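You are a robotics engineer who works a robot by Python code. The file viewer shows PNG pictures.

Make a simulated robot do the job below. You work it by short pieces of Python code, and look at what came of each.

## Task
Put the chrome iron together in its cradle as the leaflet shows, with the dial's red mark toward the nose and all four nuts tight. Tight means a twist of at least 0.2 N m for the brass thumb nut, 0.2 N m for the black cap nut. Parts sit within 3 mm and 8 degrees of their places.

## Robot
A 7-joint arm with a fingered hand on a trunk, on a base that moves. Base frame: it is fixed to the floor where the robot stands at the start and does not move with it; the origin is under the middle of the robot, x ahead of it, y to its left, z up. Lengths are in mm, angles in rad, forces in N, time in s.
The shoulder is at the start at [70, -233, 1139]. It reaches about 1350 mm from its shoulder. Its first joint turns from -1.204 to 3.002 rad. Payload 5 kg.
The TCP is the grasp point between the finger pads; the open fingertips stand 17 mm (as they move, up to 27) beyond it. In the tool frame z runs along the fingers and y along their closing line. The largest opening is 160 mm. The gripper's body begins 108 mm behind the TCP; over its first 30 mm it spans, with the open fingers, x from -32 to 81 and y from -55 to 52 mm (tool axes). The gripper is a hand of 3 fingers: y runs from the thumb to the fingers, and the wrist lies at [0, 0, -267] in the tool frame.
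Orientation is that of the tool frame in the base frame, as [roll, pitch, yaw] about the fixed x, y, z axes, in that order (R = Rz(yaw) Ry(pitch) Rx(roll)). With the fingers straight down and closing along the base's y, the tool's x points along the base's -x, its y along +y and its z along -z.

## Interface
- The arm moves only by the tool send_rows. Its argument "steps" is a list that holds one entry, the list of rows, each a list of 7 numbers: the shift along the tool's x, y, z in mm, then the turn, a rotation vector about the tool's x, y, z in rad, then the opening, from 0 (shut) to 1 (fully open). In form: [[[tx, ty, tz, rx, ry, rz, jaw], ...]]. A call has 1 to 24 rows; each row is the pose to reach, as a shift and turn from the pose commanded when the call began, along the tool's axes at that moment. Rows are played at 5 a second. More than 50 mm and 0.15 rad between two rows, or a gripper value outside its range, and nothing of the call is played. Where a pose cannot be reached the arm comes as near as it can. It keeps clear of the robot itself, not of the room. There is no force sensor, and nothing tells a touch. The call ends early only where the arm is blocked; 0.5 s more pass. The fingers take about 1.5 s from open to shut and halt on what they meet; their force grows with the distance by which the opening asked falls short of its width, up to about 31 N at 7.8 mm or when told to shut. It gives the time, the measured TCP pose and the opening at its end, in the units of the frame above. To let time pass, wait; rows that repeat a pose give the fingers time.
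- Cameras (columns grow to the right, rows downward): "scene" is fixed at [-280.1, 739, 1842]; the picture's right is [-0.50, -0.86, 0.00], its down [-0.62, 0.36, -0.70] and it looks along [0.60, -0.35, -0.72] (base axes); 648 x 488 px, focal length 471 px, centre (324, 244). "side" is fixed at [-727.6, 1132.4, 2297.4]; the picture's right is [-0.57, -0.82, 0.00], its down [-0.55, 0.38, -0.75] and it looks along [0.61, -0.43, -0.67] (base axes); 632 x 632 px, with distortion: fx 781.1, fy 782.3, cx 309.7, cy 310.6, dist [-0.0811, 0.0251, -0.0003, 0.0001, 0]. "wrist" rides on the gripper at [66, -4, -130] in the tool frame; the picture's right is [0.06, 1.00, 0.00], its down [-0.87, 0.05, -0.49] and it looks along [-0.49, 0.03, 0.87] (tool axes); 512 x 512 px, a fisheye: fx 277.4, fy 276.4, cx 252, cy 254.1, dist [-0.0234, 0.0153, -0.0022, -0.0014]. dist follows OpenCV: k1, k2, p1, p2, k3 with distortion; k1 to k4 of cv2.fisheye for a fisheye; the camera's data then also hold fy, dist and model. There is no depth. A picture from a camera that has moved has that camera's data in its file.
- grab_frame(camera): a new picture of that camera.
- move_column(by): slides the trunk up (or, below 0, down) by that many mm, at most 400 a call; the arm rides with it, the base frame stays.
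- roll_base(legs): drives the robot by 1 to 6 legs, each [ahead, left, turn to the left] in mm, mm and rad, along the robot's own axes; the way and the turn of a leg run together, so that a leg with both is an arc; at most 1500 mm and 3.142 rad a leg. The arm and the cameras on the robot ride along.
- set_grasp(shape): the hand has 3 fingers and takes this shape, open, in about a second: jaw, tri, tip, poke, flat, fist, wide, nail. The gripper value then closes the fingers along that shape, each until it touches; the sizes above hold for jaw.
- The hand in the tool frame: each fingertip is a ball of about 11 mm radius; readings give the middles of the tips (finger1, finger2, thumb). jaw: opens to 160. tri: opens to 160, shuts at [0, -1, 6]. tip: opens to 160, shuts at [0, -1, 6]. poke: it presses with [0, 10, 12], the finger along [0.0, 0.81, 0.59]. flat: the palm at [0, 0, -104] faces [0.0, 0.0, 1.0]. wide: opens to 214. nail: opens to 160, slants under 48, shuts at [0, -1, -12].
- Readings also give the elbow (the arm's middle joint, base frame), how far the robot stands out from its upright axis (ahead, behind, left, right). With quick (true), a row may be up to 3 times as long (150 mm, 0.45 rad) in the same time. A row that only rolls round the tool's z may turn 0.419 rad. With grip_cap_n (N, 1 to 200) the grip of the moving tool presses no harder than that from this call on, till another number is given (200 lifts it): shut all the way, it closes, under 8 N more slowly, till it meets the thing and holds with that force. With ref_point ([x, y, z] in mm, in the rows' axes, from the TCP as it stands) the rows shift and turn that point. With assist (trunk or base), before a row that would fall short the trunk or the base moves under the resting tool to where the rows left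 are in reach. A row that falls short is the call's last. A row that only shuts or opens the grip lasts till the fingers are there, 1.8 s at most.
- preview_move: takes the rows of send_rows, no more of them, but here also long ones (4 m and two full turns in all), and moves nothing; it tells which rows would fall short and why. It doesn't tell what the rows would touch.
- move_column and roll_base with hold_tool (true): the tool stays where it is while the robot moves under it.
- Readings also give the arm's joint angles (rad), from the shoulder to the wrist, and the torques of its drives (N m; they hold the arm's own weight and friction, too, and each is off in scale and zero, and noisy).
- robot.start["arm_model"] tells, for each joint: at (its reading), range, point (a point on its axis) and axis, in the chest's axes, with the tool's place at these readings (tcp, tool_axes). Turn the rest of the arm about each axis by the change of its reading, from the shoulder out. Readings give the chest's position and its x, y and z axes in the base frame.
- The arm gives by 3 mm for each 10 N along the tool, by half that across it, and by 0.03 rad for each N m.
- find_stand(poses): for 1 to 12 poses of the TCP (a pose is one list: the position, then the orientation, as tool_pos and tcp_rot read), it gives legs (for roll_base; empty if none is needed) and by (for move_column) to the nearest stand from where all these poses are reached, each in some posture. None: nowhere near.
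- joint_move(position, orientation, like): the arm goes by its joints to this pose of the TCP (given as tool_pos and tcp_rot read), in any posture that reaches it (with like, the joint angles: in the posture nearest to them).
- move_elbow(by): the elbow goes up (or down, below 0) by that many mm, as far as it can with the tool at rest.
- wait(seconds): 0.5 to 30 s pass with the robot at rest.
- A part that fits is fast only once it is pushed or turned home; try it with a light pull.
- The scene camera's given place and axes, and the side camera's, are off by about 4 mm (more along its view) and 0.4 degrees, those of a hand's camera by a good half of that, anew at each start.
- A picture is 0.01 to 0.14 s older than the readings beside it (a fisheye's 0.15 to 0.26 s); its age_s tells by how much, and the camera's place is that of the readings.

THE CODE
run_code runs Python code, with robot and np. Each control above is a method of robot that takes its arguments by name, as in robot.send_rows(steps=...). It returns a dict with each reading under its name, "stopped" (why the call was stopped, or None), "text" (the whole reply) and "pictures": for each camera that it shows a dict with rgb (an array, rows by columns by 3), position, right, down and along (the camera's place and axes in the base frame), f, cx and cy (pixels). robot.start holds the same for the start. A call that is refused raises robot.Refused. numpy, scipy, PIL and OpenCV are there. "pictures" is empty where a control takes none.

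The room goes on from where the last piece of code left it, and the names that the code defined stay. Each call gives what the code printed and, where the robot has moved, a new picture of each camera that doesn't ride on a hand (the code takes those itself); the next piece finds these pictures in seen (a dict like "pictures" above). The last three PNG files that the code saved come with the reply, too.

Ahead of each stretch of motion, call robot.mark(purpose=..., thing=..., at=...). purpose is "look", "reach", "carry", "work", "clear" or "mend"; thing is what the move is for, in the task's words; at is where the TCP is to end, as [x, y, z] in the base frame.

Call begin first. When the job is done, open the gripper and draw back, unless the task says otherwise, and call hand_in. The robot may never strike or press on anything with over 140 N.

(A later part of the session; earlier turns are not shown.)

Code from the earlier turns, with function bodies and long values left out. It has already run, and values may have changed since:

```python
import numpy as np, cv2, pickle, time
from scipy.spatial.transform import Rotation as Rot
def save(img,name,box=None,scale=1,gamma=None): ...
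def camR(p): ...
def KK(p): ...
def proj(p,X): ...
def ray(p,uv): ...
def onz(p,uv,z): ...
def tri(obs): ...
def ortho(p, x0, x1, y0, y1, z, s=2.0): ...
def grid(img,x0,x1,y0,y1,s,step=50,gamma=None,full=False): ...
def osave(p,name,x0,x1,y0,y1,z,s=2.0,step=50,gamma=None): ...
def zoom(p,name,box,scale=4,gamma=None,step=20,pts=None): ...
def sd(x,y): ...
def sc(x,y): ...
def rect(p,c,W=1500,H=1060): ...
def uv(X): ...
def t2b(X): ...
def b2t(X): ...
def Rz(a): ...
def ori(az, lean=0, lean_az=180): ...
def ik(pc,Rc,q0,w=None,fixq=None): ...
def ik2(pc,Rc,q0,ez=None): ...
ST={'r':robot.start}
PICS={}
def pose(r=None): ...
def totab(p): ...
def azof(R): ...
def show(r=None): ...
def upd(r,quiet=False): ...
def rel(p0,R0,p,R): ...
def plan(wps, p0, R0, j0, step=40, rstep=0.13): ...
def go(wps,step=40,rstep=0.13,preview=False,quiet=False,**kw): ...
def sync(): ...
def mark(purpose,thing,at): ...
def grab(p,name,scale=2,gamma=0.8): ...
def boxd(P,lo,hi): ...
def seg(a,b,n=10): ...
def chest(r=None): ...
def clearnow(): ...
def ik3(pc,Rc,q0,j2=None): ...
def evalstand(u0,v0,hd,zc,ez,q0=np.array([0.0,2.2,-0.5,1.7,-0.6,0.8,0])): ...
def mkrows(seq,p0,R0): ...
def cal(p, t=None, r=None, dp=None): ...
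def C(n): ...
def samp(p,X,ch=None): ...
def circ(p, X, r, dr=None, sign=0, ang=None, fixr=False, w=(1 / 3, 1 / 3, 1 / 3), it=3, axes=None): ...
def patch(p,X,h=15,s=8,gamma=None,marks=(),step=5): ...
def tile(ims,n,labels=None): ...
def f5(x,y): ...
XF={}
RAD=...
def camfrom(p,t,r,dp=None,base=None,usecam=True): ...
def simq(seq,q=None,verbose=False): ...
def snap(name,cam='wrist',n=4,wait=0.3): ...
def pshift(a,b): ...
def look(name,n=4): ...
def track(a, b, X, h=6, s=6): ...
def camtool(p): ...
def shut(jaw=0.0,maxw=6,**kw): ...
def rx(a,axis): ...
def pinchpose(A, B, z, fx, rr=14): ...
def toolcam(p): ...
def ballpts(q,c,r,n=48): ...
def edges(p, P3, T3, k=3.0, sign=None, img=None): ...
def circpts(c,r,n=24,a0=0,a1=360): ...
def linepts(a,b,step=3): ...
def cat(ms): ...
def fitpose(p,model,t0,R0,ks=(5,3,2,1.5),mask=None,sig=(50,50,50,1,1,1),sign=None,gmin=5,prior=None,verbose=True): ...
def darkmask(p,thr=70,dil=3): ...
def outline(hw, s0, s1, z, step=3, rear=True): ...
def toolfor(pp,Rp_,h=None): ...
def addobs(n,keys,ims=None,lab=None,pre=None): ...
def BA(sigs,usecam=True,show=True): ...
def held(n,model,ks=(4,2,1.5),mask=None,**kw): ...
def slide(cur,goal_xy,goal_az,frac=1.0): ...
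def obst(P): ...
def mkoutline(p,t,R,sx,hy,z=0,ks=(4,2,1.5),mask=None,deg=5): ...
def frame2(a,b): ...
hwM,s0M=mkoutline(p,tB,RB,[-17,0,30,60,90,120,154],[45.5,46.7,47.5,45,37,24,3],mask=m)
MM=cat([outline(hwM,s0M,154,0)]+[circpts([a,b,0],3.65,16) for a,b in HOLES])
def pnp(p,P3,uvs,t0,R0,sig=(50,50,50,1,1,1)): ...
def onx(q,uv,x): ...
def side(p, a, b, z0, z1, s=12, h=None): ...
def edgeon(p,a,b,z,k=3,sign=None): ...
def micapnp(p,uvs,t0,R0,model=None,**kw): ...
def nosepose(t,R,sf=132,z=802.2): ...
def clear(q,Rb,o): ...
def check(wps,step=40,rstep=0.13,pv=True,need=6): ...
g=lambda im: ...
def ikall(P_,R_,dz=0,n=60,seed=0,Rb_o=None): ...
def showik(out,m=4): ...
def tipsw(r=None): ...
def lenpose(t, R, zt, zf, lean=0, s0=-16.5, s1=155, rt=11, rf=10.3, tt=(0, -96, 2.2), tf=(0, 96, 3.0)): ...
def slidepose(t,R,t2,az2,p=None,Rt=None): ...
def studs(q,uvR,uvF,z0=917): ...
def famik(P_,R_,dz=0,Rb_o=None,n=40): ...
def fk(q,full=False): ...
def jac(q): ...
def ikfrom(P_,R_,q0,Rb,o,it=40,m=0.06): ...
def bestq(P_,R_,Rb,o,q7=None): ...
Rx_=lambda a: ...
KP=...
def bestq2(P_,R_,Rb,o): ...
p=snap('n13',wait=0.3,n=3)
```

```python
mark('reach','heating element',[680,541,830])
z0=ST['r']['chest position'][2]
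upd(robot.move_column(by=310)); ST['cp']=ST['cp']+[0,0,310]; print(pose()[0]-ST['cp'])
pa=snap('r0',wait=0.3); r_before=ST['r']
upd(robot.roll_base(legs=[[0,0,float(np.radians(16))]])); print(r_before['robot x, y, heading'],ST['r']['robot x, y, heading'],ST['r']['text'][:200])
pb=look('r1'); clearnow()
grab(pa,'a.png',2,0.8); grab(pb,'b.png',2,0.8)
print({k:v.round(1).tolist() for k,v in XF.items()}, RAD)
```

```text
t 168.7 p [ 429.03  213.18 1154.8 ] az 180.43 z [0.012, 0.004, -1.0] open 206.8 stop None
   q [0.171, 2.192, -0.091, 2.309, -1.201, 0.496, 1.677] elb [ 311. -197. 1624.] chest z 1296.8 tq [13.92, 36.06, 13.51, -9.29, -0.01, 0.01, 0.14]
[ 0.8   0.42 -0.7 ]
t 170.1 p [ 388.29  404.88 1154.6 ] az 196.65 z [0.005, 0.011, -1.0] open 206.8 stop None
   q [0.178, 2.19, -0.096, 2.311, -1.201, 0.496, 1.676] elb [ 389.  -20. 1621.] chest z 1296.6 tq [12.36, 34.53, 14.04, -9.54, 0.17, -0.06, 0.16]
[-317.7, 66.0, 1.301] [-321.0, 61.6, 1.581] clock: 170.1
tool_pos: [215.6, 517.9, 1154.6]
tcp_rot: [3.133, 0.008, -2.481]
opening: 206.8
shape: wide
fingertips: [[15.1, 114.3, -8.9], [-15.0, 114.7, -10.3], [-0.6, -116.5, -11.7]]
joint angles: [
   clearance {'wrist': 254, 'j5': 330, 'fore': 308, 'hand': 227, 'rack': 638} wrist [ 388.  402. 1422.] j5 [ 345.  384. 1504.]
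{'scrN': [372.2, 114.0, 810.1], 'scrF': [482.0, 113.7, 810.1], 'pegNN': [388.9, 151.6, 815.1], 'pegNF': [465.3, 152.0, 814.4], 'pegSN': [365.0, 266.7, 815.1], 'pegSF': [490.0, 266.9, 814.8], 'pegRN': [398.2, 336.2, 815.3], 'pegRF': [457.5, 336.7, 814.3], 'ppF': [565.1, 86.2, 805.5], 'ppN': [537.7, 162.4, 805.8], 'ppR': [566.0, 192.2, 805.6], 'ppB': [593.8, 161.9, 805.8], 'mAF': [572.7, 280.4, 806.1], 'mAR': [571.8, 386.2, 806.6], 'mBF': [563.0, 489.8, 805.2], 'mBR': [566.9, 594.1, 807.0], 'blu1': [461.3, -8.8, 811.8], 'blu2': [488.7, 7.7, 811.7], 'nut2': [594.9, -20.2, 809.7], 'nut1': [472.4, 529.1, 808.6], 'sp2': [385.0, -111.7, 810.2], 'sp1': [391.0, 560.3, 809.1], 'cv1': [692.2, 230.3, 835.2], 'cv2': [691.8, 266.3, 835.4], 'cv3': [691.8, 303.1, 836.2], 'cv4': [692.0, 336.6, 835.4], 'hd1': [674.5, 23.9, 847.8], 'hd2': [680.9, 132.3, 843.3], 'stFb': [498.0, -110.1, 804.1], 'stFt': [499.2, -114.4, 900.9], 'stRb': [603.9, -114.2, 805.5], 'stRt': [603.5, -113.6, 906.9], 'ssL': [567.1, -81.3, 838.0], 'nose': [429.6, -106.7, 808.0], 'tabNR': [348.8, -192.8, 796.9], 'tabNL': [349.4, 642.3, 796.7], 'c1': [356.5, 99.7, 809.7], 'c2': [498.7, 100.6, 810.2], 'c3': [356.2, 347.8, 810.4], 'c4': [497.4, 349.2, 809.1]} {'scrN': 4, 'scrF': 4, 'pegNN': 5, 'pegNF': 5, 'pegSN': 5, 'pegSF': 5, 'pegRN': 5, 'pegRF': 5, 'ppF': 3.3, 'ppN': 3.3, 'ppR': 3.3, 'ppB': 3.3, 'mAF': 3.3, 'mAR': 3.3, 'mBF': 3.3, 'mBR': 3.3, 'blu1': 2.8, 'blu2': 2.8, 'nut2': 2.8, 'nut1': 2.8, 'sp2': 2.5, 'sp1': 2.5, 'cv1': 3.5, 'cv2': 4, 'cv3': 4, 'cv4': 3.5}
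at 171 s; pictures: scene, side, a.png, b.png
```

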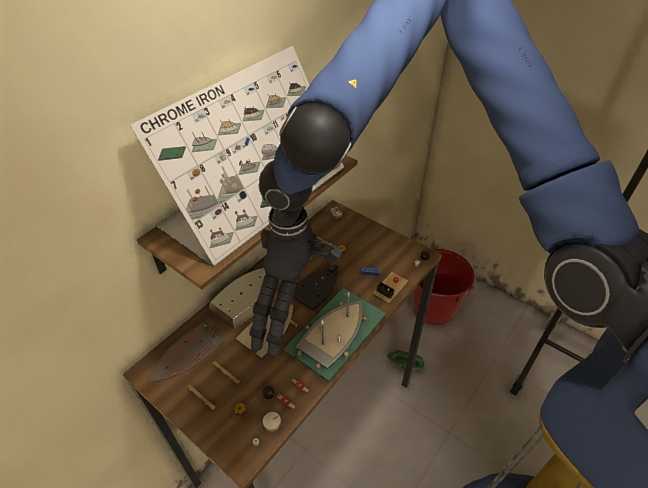

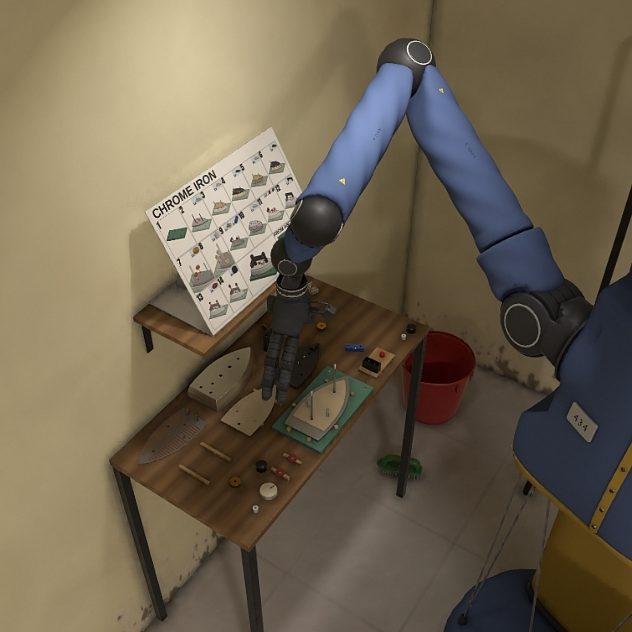

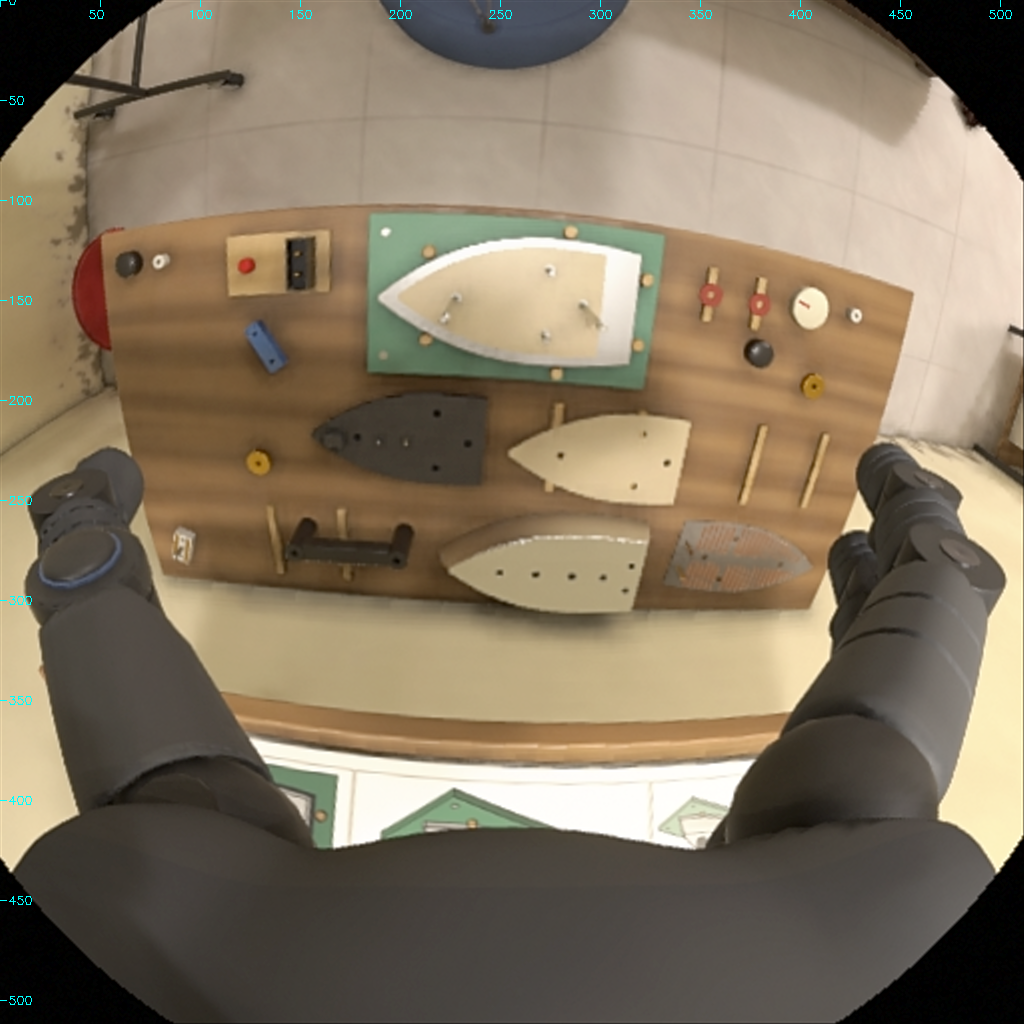

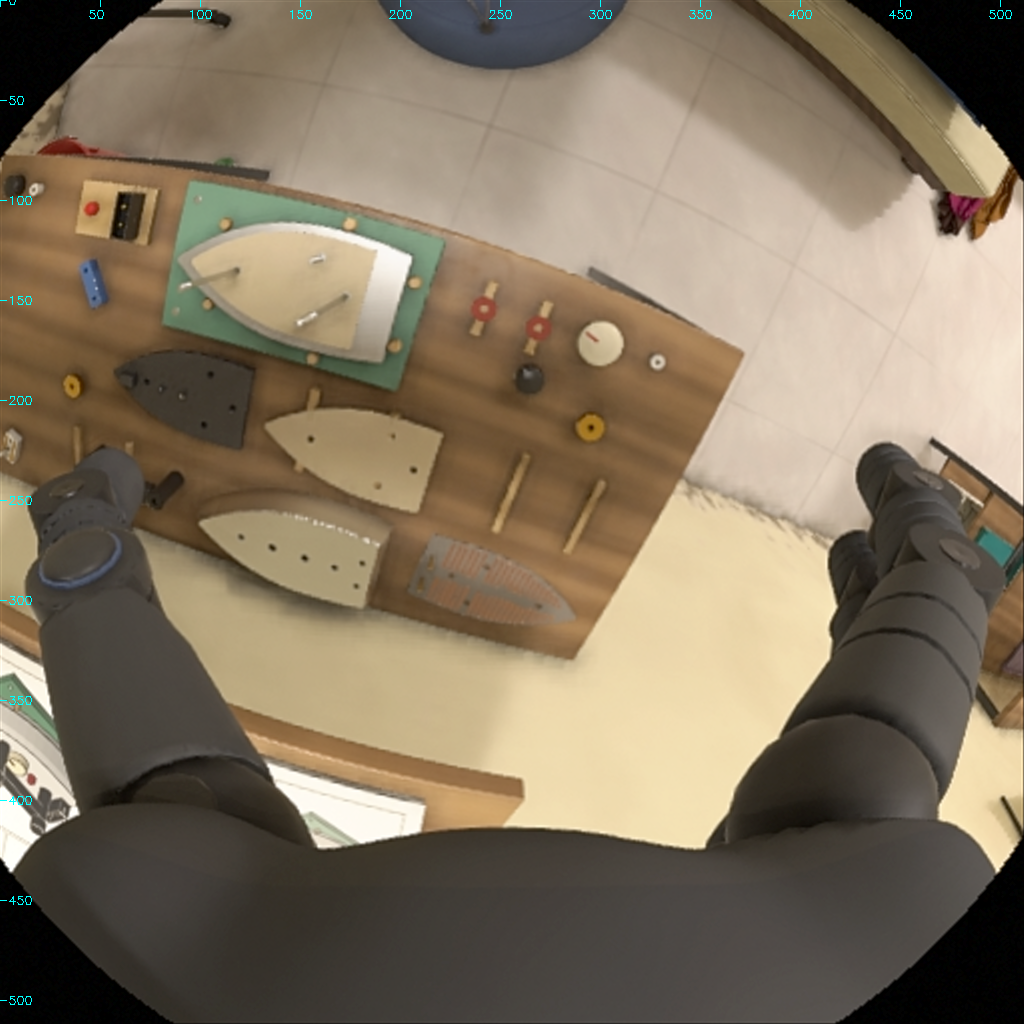

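```python
LM={'scrN':(XF['scrN'],4,0),'scrF':(XF['scrF'],4,0),'nut1':(XF['nut1'],12,-1),'sp1':(XF['sp1'],7,-1),'mAF':(XF['mAF'],3.5,1),'mAR':(XF['mAR'],3.5,1),'pegSN':(XF['pegSN'],5.5,0),'pegRN':(XF['pegRN'],5.5,0),'pegRF':(XF['pegRF'],5.5,0),'dial':(np.array([400,490,814.]),20,-1),'cap1':(np.array([451.3,460,812.]),13.5,1),'cv2':(XF['cv2'],4,1),'ppR':(XF['ppR'],3.5,1)}
out={}
ims=[];lab=[]
for n in('r0','r1'):
    q=C(n); out[n]={}
    for k,(X,r,sg) in LM.items():
        X2,r2,e=circ(q,X,r,dr=3.5,sign=sg,it=5); out[n][k]=X2; ims.append(patch(q,X,max(10,r+5),50/max(10,r+5),0.8,[(X2,r2)])); lab.append(k)
save(tile(ims,9,lab),'a.png')
for k in LM: print(k,(out['r0'][k]-LM[k][0])[:2],(out['r1'][k]-LM[k][0])[:2],(out['r1'][k]-out['r0'][k])[:2])
```

```text
scrN [ 2.19 -0.68] [-0.55  0.28] [-2.73  0.96]
scrF [ 3.26 -0.66] [-1.29 -0.51] [-4.55  0.15]
nut1 [ 2.94 -0.01] [ 1.89 -3.49] [-1.06 -3.49]
sp1 [2.8  0.26] [ 1.24 -2.28] [-1.56 -2.54]
mAF [ 2.91 -0.66] [ 1.09 -3.25] [-1.83 -2.58]
mAR [ 3.43 -0.35] [ 1.19 -2.72] [-2.25 -2.37]
pegSN [3.47 1.07] [ 0.44 -2.27] [-3.03 -3.34]
pegRN [ 2.06 -0.08] [ 1.12 -3.08] [-0.94 -3.  ]
pegRF [ 2.62 -0.57] [ 1.13 -3.37] [-1.49 -2.79]
dial [-3.62  3.17] [1.7  2.62] [ 5.32 -0.55]
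cap1 [-0.72 -4.5 ] [-2.35 -4.91] [-1.63 -0.4 ]
cv2 [ 3.74 -0.54] [ 2.18 -2.69] [-1.56 -2.15]
ppR [ 3.32 -0.9 ] [-0.15 -2.08] [-3.48 -1.18]
at 171 s; pictures: a.png
```

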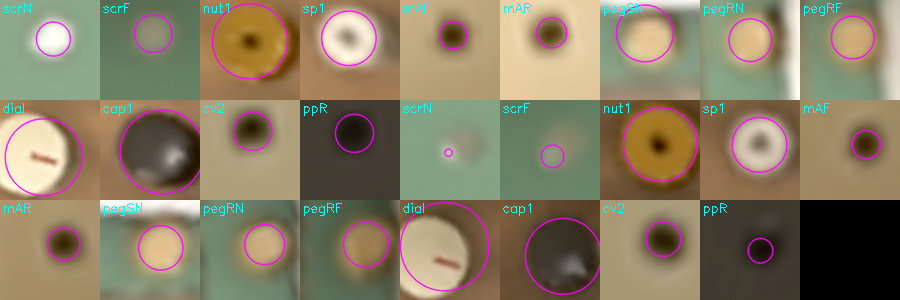

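```python
sync()
Re=Rx_(-5)@ori(0,8,180); ph=np.array([680,538,835.])
w=[(np.array([450,520,1050.]),ori(245,3,180),1.0),(np.array([560,590,930.]),Rx_(-3)@ori(300,6,180),None),(np.array([650,570,862.]),Rx_(-5)@ori(345,8,180),None),(ph,Re,None,20)]
if check(w,rstep=0.145):
    mark('reach','heating element',ph); go(w,rstep=0.145); clearnow()
    p=look('e0'); grab(p,'a.png',2,0.8); print(tipsw())
```

```text
sim: end q [-0.91  2.44 -0.19  1.59 -0.42  0.38 -1.23] elb [ 442.  363. 1527.] min clear {'wrist': 35, 'j5': 33, 'fore': 29, 'hand': 45, 'rack': 647} err 0.0
22 rows: every row is in reach
t 176.1 p [679.47 542.5  835.1 ] az 0.69 z [0.14, -0.088, -0.986] open 213.3 stop None
   q [-0.887, 2.365, -0.087, 1.587, -0.564, 0.337, -1.314] elb [ 457.  331. 1519.] chest z 1296.7 tq [42.87, 25.23, 6.23, -9.34, -0.59, -0.26, 0.1]
   meas-cmd [-0.53  4.5   0.1 ] [-0.08 -0.05 -0.03]
   clearance {'wrist': 40, 'j5': 41, 'fore': 37, 'hand': 50, 'rack': 775} wrist [ 641.  565. 1098.] j5 [ 598.  565. 1182.]
[[692.56 425.81 859.62]
 [663.14 425.37 855.58]
 [677.66 662.93 839.13]]
at 177 s; pictures: scene, side, a.png
```

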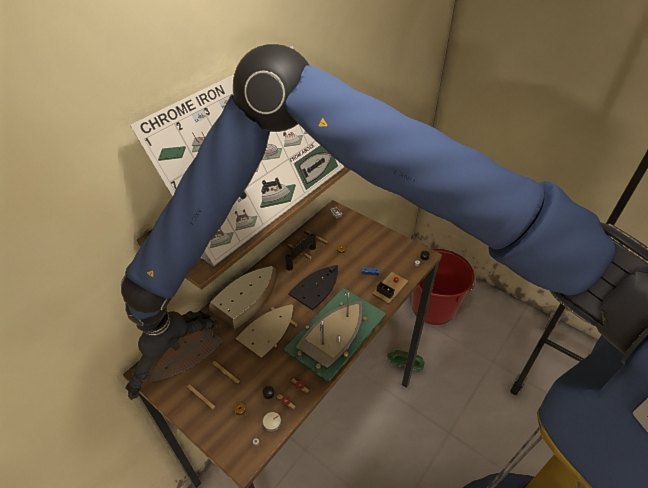

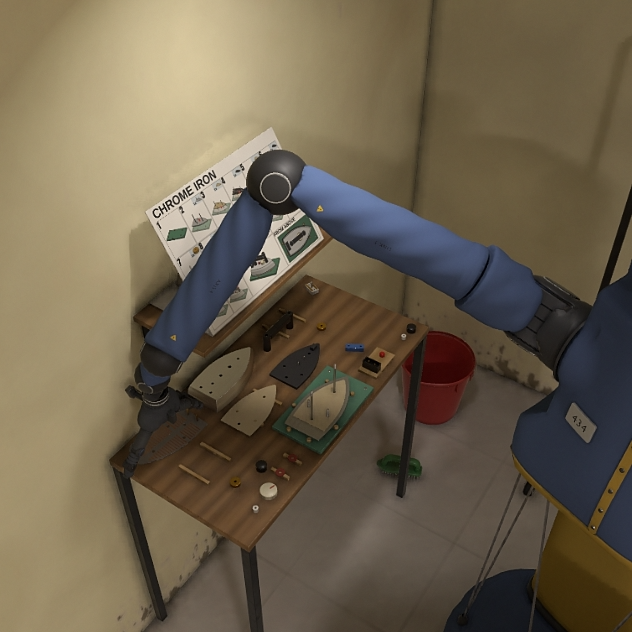

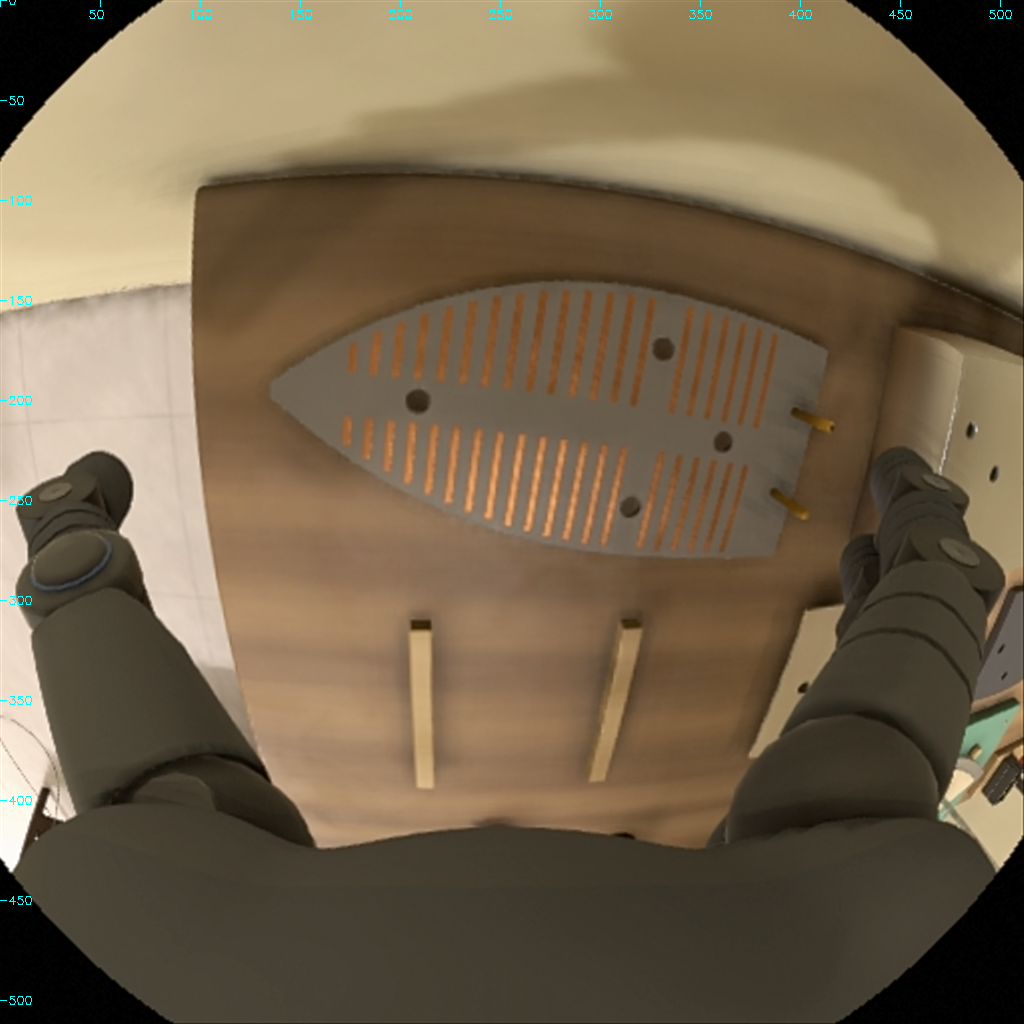

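```python
print(pose()[0]-ST['cp'])
q=C('e0')
t,R=pnp(q,[[0,0,0],[106,0,0],[30,28,0],[30,-28,0]],[(361.7,220.7),(209,200.8),(315,253.4),(331.7,174.4)],np.array([680,465,801.]),Rz(90))
HM=cat([circpts([s,y,0],3.5,20) for s,y in[(0,0),(106,0),(30,28),(30,-28)]])
t,R=fitpose(q,HM,t,R,ks=(2,1.5,1.5))
def partview(q,t,R,s0=-50,s1=175,h=60,sc=5,z=0):
    S_,Y_=np.meshgrid(s0+(np.arange(int((s1-s0)*sc))+.5)/sc,h-(np.arange(int(2*h*sc))+.5)/sc)
    X=t+np.stack([S_,Y_,0*S_+z],-1).reshape(-1,3)@R.T; uv=proj(q,X).reshape(S_.shape+(2,)).astype(np.float32)
    o=cv2.remap(q['rgb'],uv[...,0],uv[...,1],cv2.INTER_CUBIC); o=np.ascontiguousarray((255*(o/255.)**.75).astype(np.uint8))
    for s in range(int(np.ceil(s0/10))*10,int(s1),10):
        cv2.putText(o,str(s),(int((s-s0)*sc)-8,12),0,.35,(0,255,255),1)
        for y in range(-int(h/10)*10,int(h)+1,10): cv2.circle(o,(int((s-s0)*sc),int((h-y)*sc)),1,(0,255,255),-1)
    return o
o=partview(q,t,R)
for s in np.arange(-16,155,3):
    for sg in(1,-1): cv2.circle(o,(int((s+50)*5),int((60-sg*hwM(s))*5)),1,(255,0,255),-1)
save(o,'a.png'); zoom(q,'b.png',(370,190,440,270),10,0.7,step=10)
tE,RE=t,R
```

```text
[-0.53  4.5   0.1 ]
   fit n 80/80 med 0.37 px [687.04 460.56 801.48] rpy [ 0.97  0.22 85.22]
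at 177 s; pictures: a.png, b.png
```

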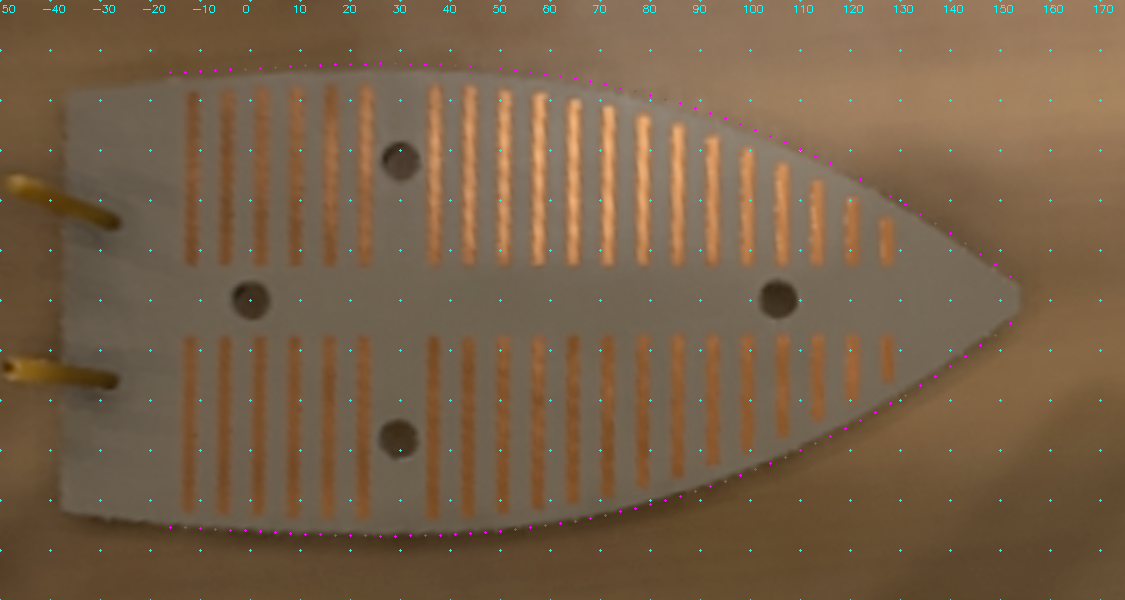

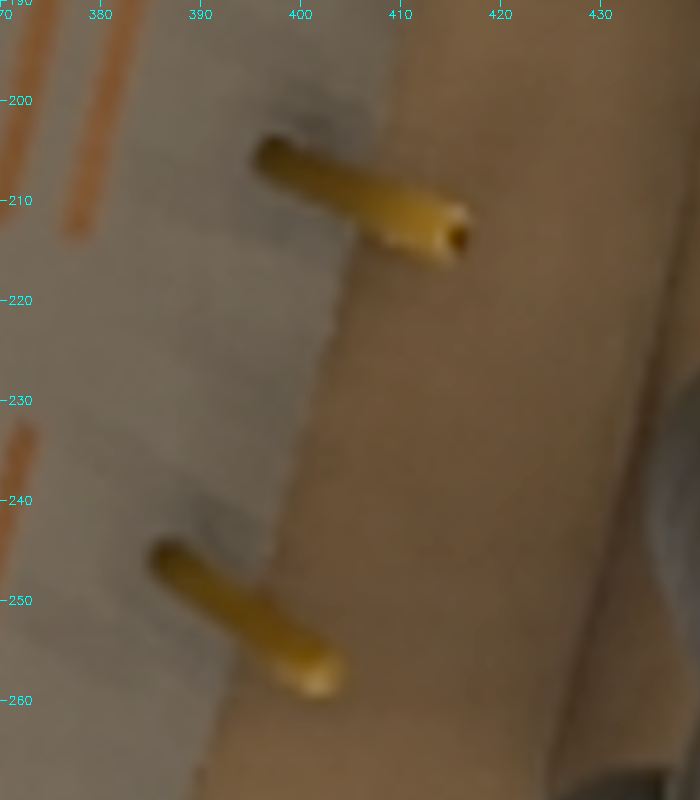

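```python
def hwE(s): 
    s=np.asarray(s,float); return np.where(s>-16,np.interp(s+0.7,np.arange(-16,156.1,1),[float(hwM(x)) for x in np.minimum(np.arange(-16,156.1,1),155)])-0.7,44.7+(s+16)*0.125)
EM=cat([outline(hwE,-37.5,153.8,0),cat([circpts([s,y,0],3.7,20) for s,y in[(0,0),(105.7,0),(30,28),(30,-28)]])])
tE,RE=fitpose(q,EM,tE,RE,ks=(2.5,1.5,1.5),sig=(50,50,50,.005,.005,1),prior=(tE,Rz(85.2)))
def height(q,base,top,z0):
    X=onz(q,base,z0)[0]; zs=np.arange(z0,z0+110,.2); e=[np.linalg.norm(proj(q,np.r_[X[:2],z])[0]-top) for z in zs]; return X,zs[np.argmin(e)]-z0,min(e)
for b,tp_ in[((397.3,205.8),(415.3,213.5)),((386.9,246),(401.7,257.5))]:
    X,h,e=height(q,b,tp_,tE[2]); print((X-tE)@RE,h,e)
print('sticks',onz(q,[(210.5,315),(315.5,314.5),(212.5,394),(298.5,391)],806))
print('edge',onz(q,[(98.5,110),(96,160),(98,210),(104,260),(115,320)],799))
print('back',onz(q,[(150,88),(250,89),(350,101),(420,117)],799))
print('cover',onz(q,[(450,164),(440,205),(431,250)],799))
```

```text
fit n 228/232 med 0.17 px [687.17 460.59 801.33] rpy [-0.22  0.03 85.29]
[-28.14 -16.05  -0.07] 22.800000000005184 0.11254724942047635
[-28.28  15.89   0.05] 21.800000000004957 0.9777104108055854
sticks [[614.51 564.46 806.  ]
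 [613.63 485.84 806.  ]
 [524.5  565.29 806.  ]
 [523.51 484.89 806.  ]]
edge [[756.94 640.95 799.  ]
 [723.45 642.21 799.  ]
 [689.5  642.58 799.  ]
 [652.89 642.38 799.  ]
 [600.86 642.61 799.  ]]
back [[768.38 605.95 799.  ]
 [767.77 544.03 799.  ]
 [769.36 478.   799.  ]
 [771.82 417.31 799.  ]]
cover [[741.87 378.66 799.  ]
 [706.1  383.16 799.  ]
 [666.22 381.87 799.  ]]
at 177 s; pictures: none, as the robot has not moved
```

```python
def syncpic(n): ST['cp'],ST['cR']=PICS[n]['tp'].copy(),PICS[n]['tR'].copy()
def widetips(span):
    h=span/2
    return np.array([0,-h-0.5,np.interp(h+.5,[85,92,96,99.4,104.3,116.5,119.5],[5.6,4.6,2.2,-0.1,-3.5,-11.9,-14.9])]),np.array([0,h-0.5,np.interp(h-.5,[82,92,95,98.5,103,114.5,119.4],[6.5,4.8,3.7,1.6,-2.2,-9.3,-12.2])])
def widecmd(span): return float(np.interp(span,[183,200,211.7,231,239],[0.75,0.835,0.885,0.97,1.0]))
def ballpose(b,az_t,span,zt,lean=0):
    # b: middle between the two fingers' balls; the thumb lies toward azimuth az_t at height zt; lean>0 tips the wrist toward the tool's +x
    tt,tf=widetips(span); L=np.linalg.norm(tf-tt); b=np.array(b,float); hz=np.sqrt(L*L-(zt-b[2])**2)
    a=b+[hz*np.cos(np.radians(az_t)),hz*np.sin(np.radians(az_t)),zt-b[2]]
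    y=(b-a)/L; x=np.cross(y,[0,0,-1.]); x/=np.linalg.norm(x); z=np.cross(x,y); d=tf-tt
    Rg=np.c_[x,y,z]@Rot.from_rotvec([0,np.radians(-lean),0]).as_matrix()@Rot.from_rotvec([-np.arctan2(d[2],d[1]),0,0]).as_matrix()
    return b-Rg@tf,Rg
syncpic('e0'); aE=azof(RE)
def ept(s,z,push=0): x=tE+RE@[s+push,0,0]; x[2]=z; return x
pA,RA=ballpose(ept(-45,815.2),aE,239,809,-8)
pB,RB_=ballpose(ept(-40.2,815.3,45),aE,209,799.8,-5.5)
for p_,R_,sp in((pA,RA,239),(pB,RB_,209)):
    tt,tf=widetips(sp); print(p_,azof(R_),R_[:,2],[(p_+R_@x).round(1) for x in(tt,tf+[15,0,0],tf-[15,0,0])],'cam u',(p_+R_@[85,0,-115])[0])
w=[(pA+[0,0,14],RA,1.0,20),(pA,RA,1.0,7),(pB,RB_,widecmd(209),6)]
if check(w,rstep=0.06):
    mark('work','heating element',pB); go(w,rstep=0.06); clearnow()
    p=look('e1'); grab(p,'a.png',2,0.8)
    t,R=fitpose(C('e1'),EM,tE+RE@[45,0,0],RE,ks=(8,5,3,2,1.5),mask=darkmask(p,70),sig=(50,50,50,.01,.01,1)); print(((tipsw()-t)@R).round(1),tipsw())
```

```text
[695.06 533.65 798.83] 355.50302385129106 [ 0.14 -0.05 -0.99] [array([703.1, 653.9, 809. ]), array([698.3, 414.6, 817.3]), array([668.7, 416.9, 813.1])] cam u 763.3856760146339
[696.38 568.45 804.22] 355.7032888581852 [ 0.09 -0.09 -0.99] [array([704.7, 673.1, 799.8]), array([702.5, 464.3, 816.7]), array([672.7, 466.5, 813.9])] cam u 770.5163066281015
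sim: end q [-1.01  2.36 -0.01  1.45 -0.55  0.44 -1.25] elb [ 469.  357. 1471.] min clear {'wrist': 32, 'j5': 11, 'fore': 3, 'hand': 42, 'rack': 770} err 0.0
   NOT CLEAR
at 177 s; pictures: none, as the robot has not moved
```

```python
pA,RA=ballpose(ept(-45,816.2),aE,239,808.5,-15)
pB,RB_=ballpose(ept(-40.2,816.6,45),aE+2,209,799.8,-11.5)
for p_,R_,sp in((pA,RA,239),(pB,RB_,209)):
    tt,tf=widetips(sp); print(p_,azof(R_),R_[:,2],[(p_+R_@x).round(1) for x in(tt,tf+[15,0,0],tf-[15,0,0])],'cam u',(p_+R_@[85,0,-115])[0])
w=[(pA+[0,0,14],RA,1.0,20),(pA,RA,1.0,7),(pB,RB_,widecmd(209),6)]
if check(w,rstep=0.07):
    mark('work','heating element',pB); go(w,rstep=0.07); clearnow()
    p=look('e1'); grab(p,'a.png',2,0.8)
    t,R=fitpose(C('e1'),EM,tE+RE@[45,0,0],Rz(2)@RE,ks=(8,5,3,2,1.5),mask=darkmask(p,70),sig=(50,50,50,.01,.01,1)); print(((tipsw()-t)@R).round(1),tipsw())
```

```text
[696.66 533.42 799.41] 355.78871601358475 [ 0.25 -0.06 -0.96] [array([703.1, 653.8, 808.5]), array([697.9, 414.7, 820.1]), array([669. , 416.8, 812.3])] cam u 749.2888810263267
[693.12 568.61 804.92] 358.23107049421316 [ 0.2  -0.09 -0.98] [array([697.4, 673.5, 799.8]), array([702.3, 464.9, 819.6]), array([672.9, 465.8, 813.6])] cam u 753.9463820843895
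sim: end q [-0.99  2.39 -0.03  1.52 -0.56  0.3  -1.24] elb [ 461.  368. 1483.] min clear {'wrist': 37, 'j5': 19, 'fore': 6, 'hand': 47, 'rack': 774} err 0.0
11 rows: every row is in reach
t 179.3 p [694.56 565.93 804.7 ] az 358.17 z [0.195, -0.097, -0.976] open 201.4 stop None
   q [-0.991, 2.374, -0.005, 1.518, -0.593, 0.284, -1.255] elb [ 458.  358. 1482.] chest z 1296.6 tq [45.29, 21.36, 6.58, -9.32, -0.41, -0.48, 0.18]
   meas-cmd [ 1.43 -2.68 -0.22] [-0.16  0.01 -0.1 ]
   clearance {'wrist': 73, 'j5': 58, 'fore': 39, 'hand': 70, 'rack': 781} wrist [ 640.  591. 1065.] j5 [ 597.  592. 1148.]
   fit n 82/232 med 0.68 px [696.94 504.49 802.23] rpy [-0.35 -0.14 89.18]
[[-42.3  -7.6  16.9]
 [-42.4  22.1  10.5]
 [168.5   1.   -4. ]] [[703.79 462.09 819.06]
 [674.2  462.39 812.5 ]
 [698.36 673.04 798.6 ]]
at 180 s; pictures: scene, side, a.png
```

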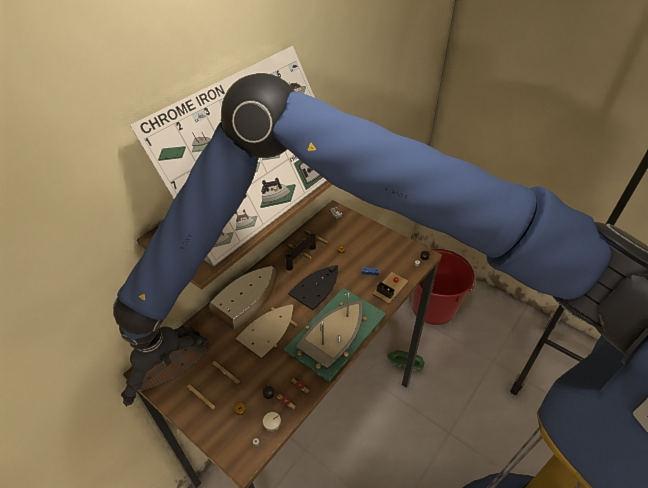

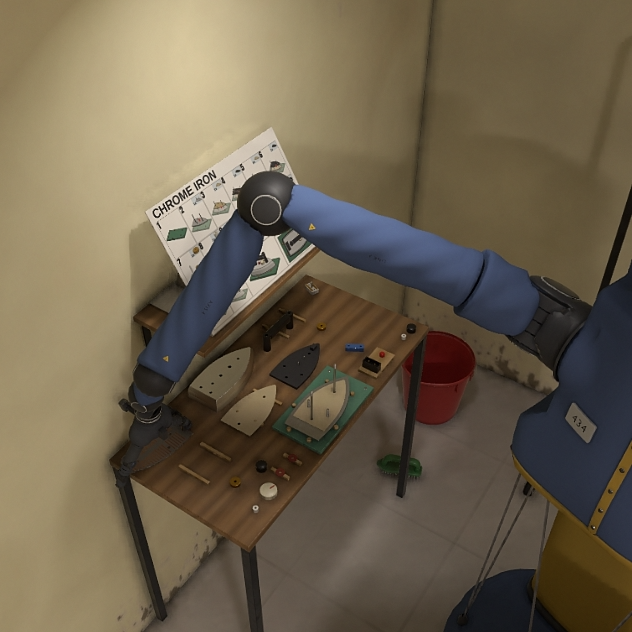

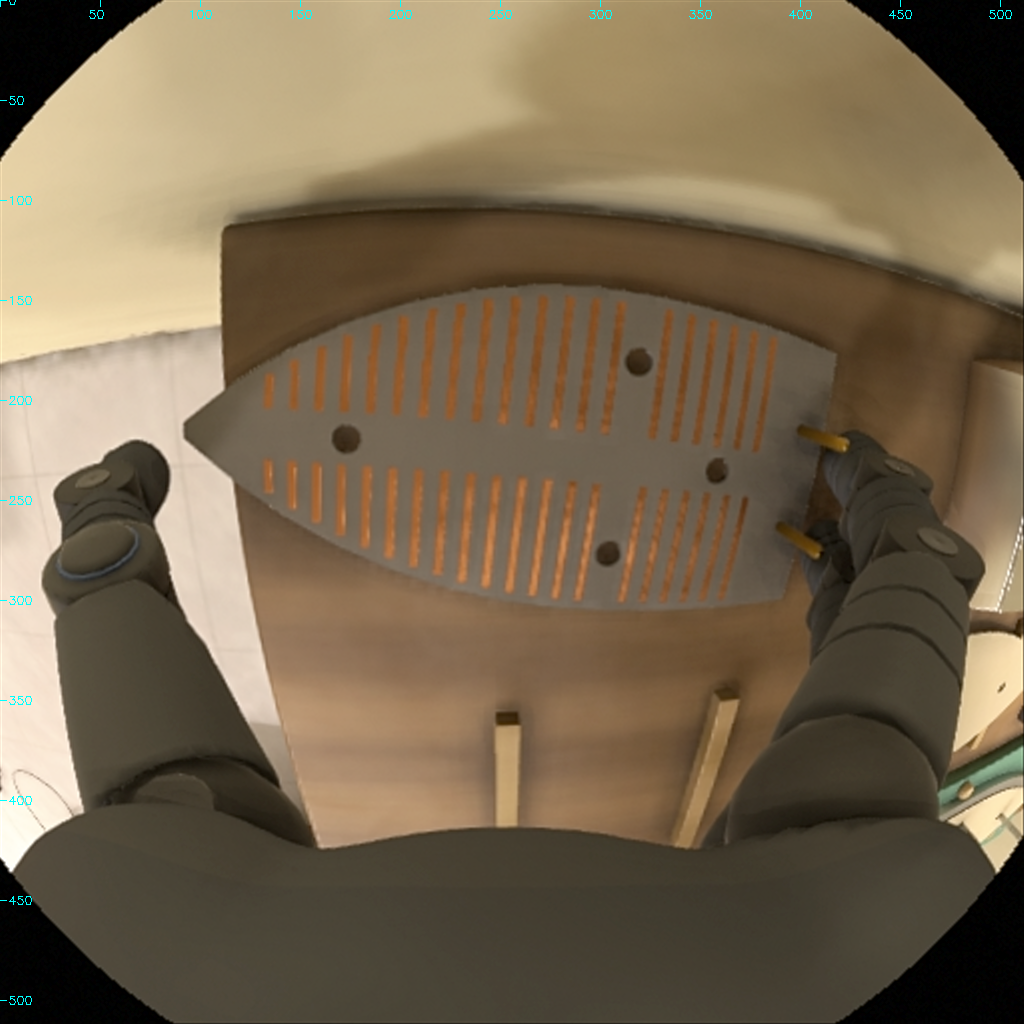

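```python
q=C('e1'); EH=[[0,0,0],[105.7,0,0],[30,28,0],[30,-28,0]]
t,R=pnp(q,EH,[(358.5,235),(173,219.5),(304,276.5),(319.3,181)],t,R)
t,R=fitpose(q,EM,t,R,ks=(2.5,1.5,1.5),mask=darkmask(PICS['e1'],60))
print(((tipsw()-t)@R).round(1),tipsw(),ST['r']['fingertips']); tE,RE=t,R
zoom(q,'a.png',(370,190,470,300),8,0.7,step=10)
```

```text
fit n 218/232 med 0.20 px [697.7  501.49 801.63] rpy [-0.19  0.11 84.42]
[[-38.7 -10.   17.3]
 [-41.2  19.5  10.9]
 [170.8  16.   -2.6]] [[703.79 462.09 819.06]
 [674.2  462.39 812.5 ]
 [698.36 673.04 798.6 ]] [[15.4, 104.3, -2.1], [-14.9, 104.9, -1.5], [-0.6, -107.1, -3.6]]
at 180 s; pictures: a.png
```

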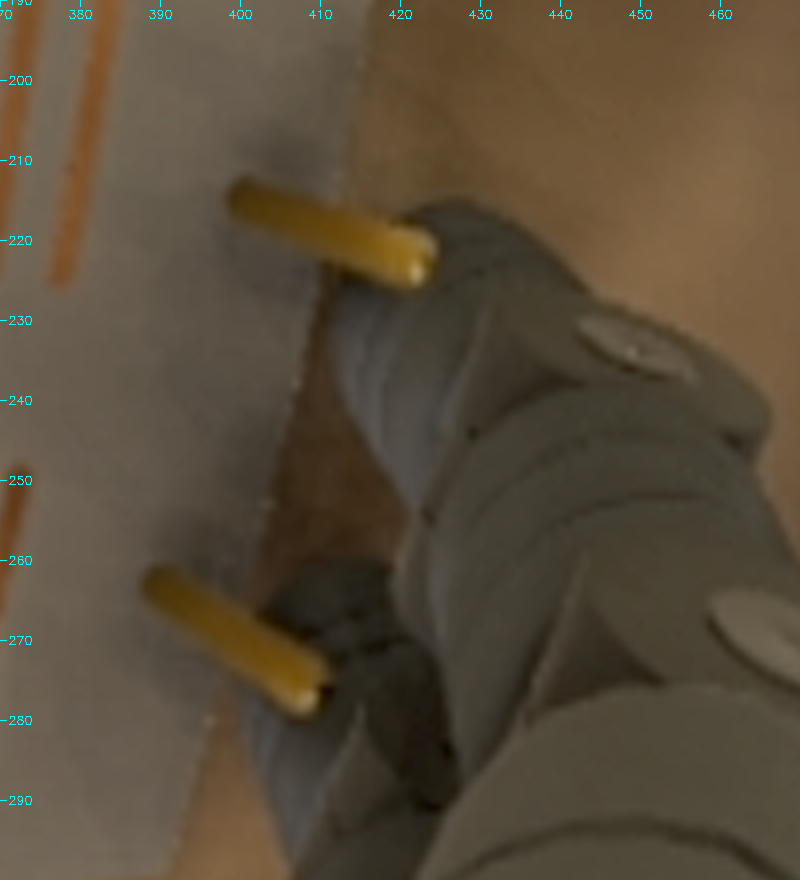

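```python
print('back',onz(q,[(113,114),(200,106),(300,109),(400,123)],799.5))
syncpic('e1'); aE=azof(RE)
pB,RB_=ballpose(ept(-43.3,816.7),aE,211.5,800.4,-13)
tt,tf=widetips(211.5); print(pB,azof(RB_),RB_[:,2],[((pB+RB_@x-tE)@RE).round(1) for x in(tt,tf+[15,0,0],tf-[15,0,0])],'cam u',(pB+RB_@[81,0,-115])[0])
w=[(ST['cp']+[1,-2,0.5],None,None),(pB,RB_,None,5)]
if check(w,rstep=0.04):
    mark('reach','heating element',pB); go(w,rstep=0.04)
    p=look('e2'); grab(p,'a.png',2,0.8)
    t,R=fitpose(C('e2'),EM,tE,RE,ks=(4,3,2,1.5),mask=darkmask(p,60)); print(((tipsw()-t)@R).round(1),tipsw())
```

```text
back [[767.74 639.43 799.5 ]
 [767.62 591.67 799.5 ]
 [767.43 539.4  799.5 ]
 [768.52 474.84 799.5 ]]
[704.6 562.4 804.5] 355.44011831239095 [ 0.22 -0.1  -0.97] [array([167.6,   0. ,  -0.9]), array([-43.1, -14.7,  18.3]), array([-43.6,  14.6,  11.7])] cam u 758.4441866520501
sim: end q [-1.    2.37 -0.    1.5  -0.61  0.28 -1.22] elb [ 466.  358. 1475.] min clear {'wrist': 67, 'j5': 58, 'fore': 39, 'hand': 62, 'rack': 781} err 0.0
3 rows: every row is in reach
t 180.8 p [703.75 562.8  803.6 ] az 355.59 z [0.217, -0.101, -0.971] open 188.1 stop None
   q [-0.997, 2.368, -0.003, 1.513, -0.602, 0.265, -1.218] elb [ 457.  355. 1482.] chest z 1296.6 tq [44.75, 20.8, 6.05, -9.94, -0.81, -0.42, 0.09]
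   meas-cmd [-0.85  0.39 -0.9 ] [ 0.08 -0.05  0.17]
   fit n 81/232 med 0.35 px [698.28 502.75 805.48] rpy [ 0.1  -6.04 83.49]
[[-41.7 -14.9  16.6]
 [-42.4  15.2  10.5]
 [164.3   4.  -24.8]] [[708.19 458.1  817.59]
 [678.27 461.48 811.47]
 [713.07 668.1  798.08]]
at 181 s; pictures: scene, side, a.png
```

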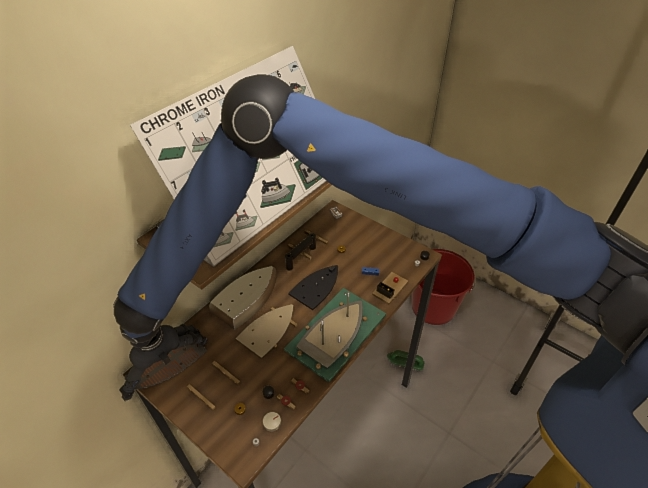

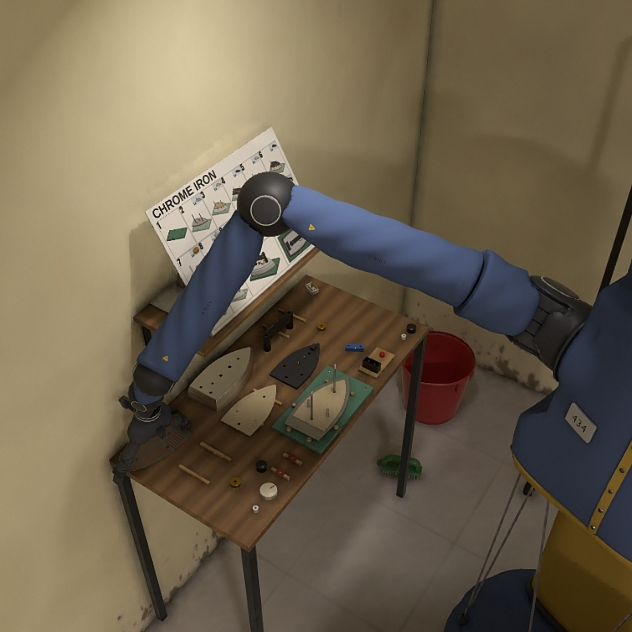

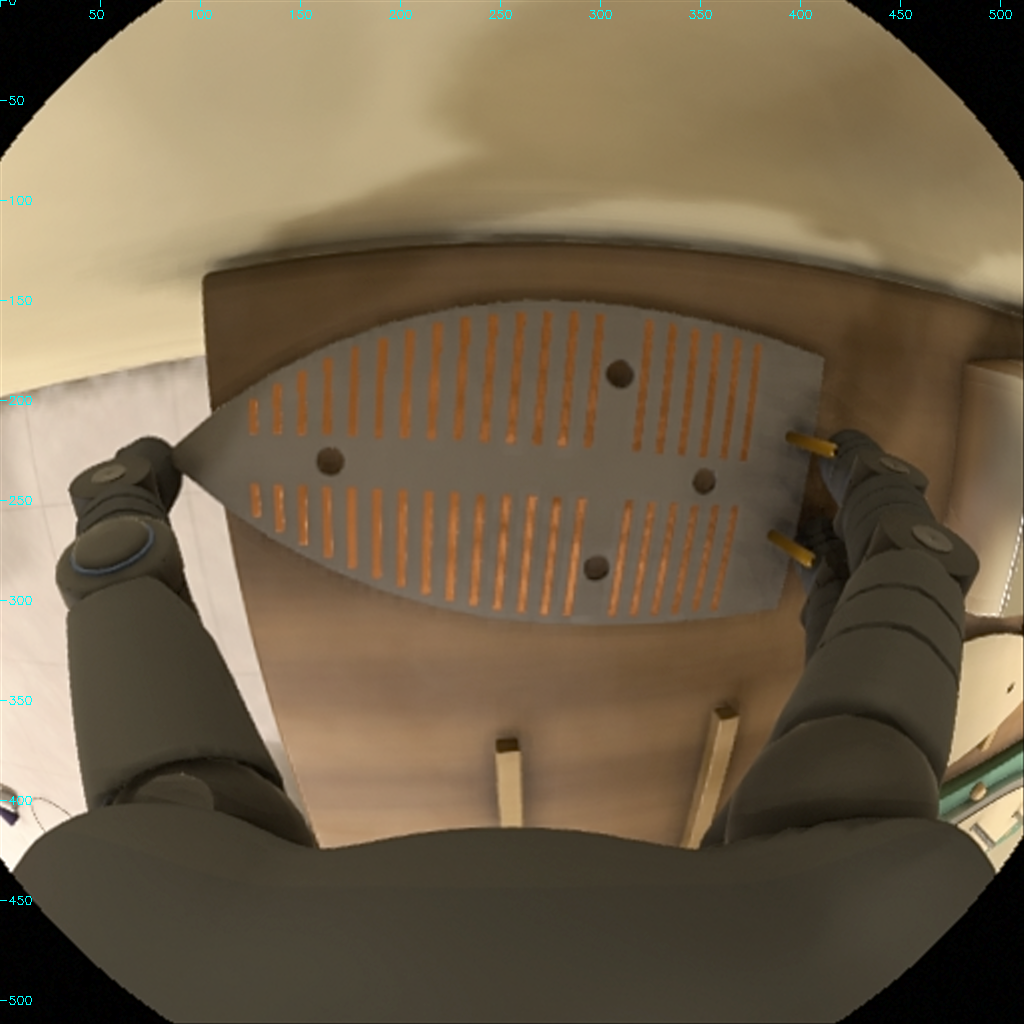

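```python
def blob(q,uv,w=12,sg=2.5,sign=-1):
    g=cv2.GaussianBlur(q['rgb'].astype(np.float32).mean(2),(0,0),sg)-cv2.GaussianBlur(q['rgb'].astype(np.float32).mean(2),(0,0),sg*2.2)
    x,y=int(round(uv[0])),int(round(uv[1])); s=sign*g[y-w:y+w+1,x-w:x+w+1]; i,j=np.unravel_index(s.argmax(),s.shape)
    return (x-w+j,y-w+i)
def elfit(q,t,R,mask=None,**kw):
    uv=[blob(q,u) for u in proj(q,np.array(EH)@R.T+t)]
    t,R=pnp(q,EH,uv,t,R); return fitpose(q,EM,t,R,ks=(2.5,1.5,1.5),mask=mask,**kw)
t,R=elfit(C('e2'),tE,RE,darkmask(PICS['e2'],55)); print(((tipsw()-t)@R).round(1),tipsw())
```

```text
fit n 219/232 med 0.17 px [701.65 502.39 801.29] rpy [-0.18  0.07 83.57]
[[-43.3 -11.5  16.2]
 [-43.3  18.6  10.2]
 [166.    7.2  -3. ]] [[708.19 458.1  817.59]
 [678.27 461.48 811.47]
 [713.07 668.1  798.08]]
at 181 s; pictures: none, as the robot has not moved
```

```python
tE,RE=t,R; syncpic('e2'); aE=azof(RE)
pB,RB_=ballpose(ept(-43.3,816.5)+RE@[0,0.7,0],aE,210.5,799.8,-13.5)
tt,tf=widetips(210.5); print(pB,azof(RB_),RB_[:,2],[((pB+RB_@x-tE)@RE).round(1) for x in(tt,tf+[15,0,0],tf-[15,0,0])],'cam u',(pB+RB_@[81,0,-115])[0])
w=[(pB,RB_,None,4)]
if check(w,rstep=0.04):
    mark('reach','heating element',pB); go(w,rstep=0.04)
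    p=look('e3'); grab(p,'a.png',2,0.8)
    t,R=elfit(C('e3'),tE,RE,darkmask(p,55)); print(((tipsw()-t)@R).round(1),tipsw())
```

```text
[708.67 562.78 804.42] 354.66145765129295 [ 0.22 -0.11 -0.97] [array([166.5,   0.7,  -1.3]), array([-43. , -13.9,  18.6]), array([-43.6,  15.2,  11.7])] cam u 761.4928661366291
sim: end q [-1.01  2.37 -0.    1.5  -0.61  0.28 -1.21] elb [ 466.  362. 1474.] min clear {'wrist': 64, 'j5': 60, 'fore': 39, 'hand': 59, 'rack': 782} err 0.0
2 rows: every row is in reach
t 182.0 p [706.97 561.97 805.2 ] az 354.90 z [0.219, -0.11, -0.969] open 188.1 stop None
   q [-1.004, 2.374, -0.002, 1.497, -0.611, 0.276, -1.21] elb [ 461.  357. 1483.] chest z 1296.6 tq [45.06, 21.93, 6.25, -9.66, -0.77, -0.38, 0.08]
   meas-cmd [-1.7  -0.8   0.78] [-0.15  0.24  0.2 ]
   fit n 220/232 med 0.19 px [704.12 501.48 801.66] rpy [-0.1   0.07 83.  ]
[[-42.9 -11.2  18.2]
 [-42.9  18.9  12. ]
 [166.2   6.6  -2.5]] [[710.02 457.51 819.95]
 [680.16 461.26 813.7 ]
 [717.81 667.29 798.96]]
at 183 s; pictures: scene, side, a.png
```

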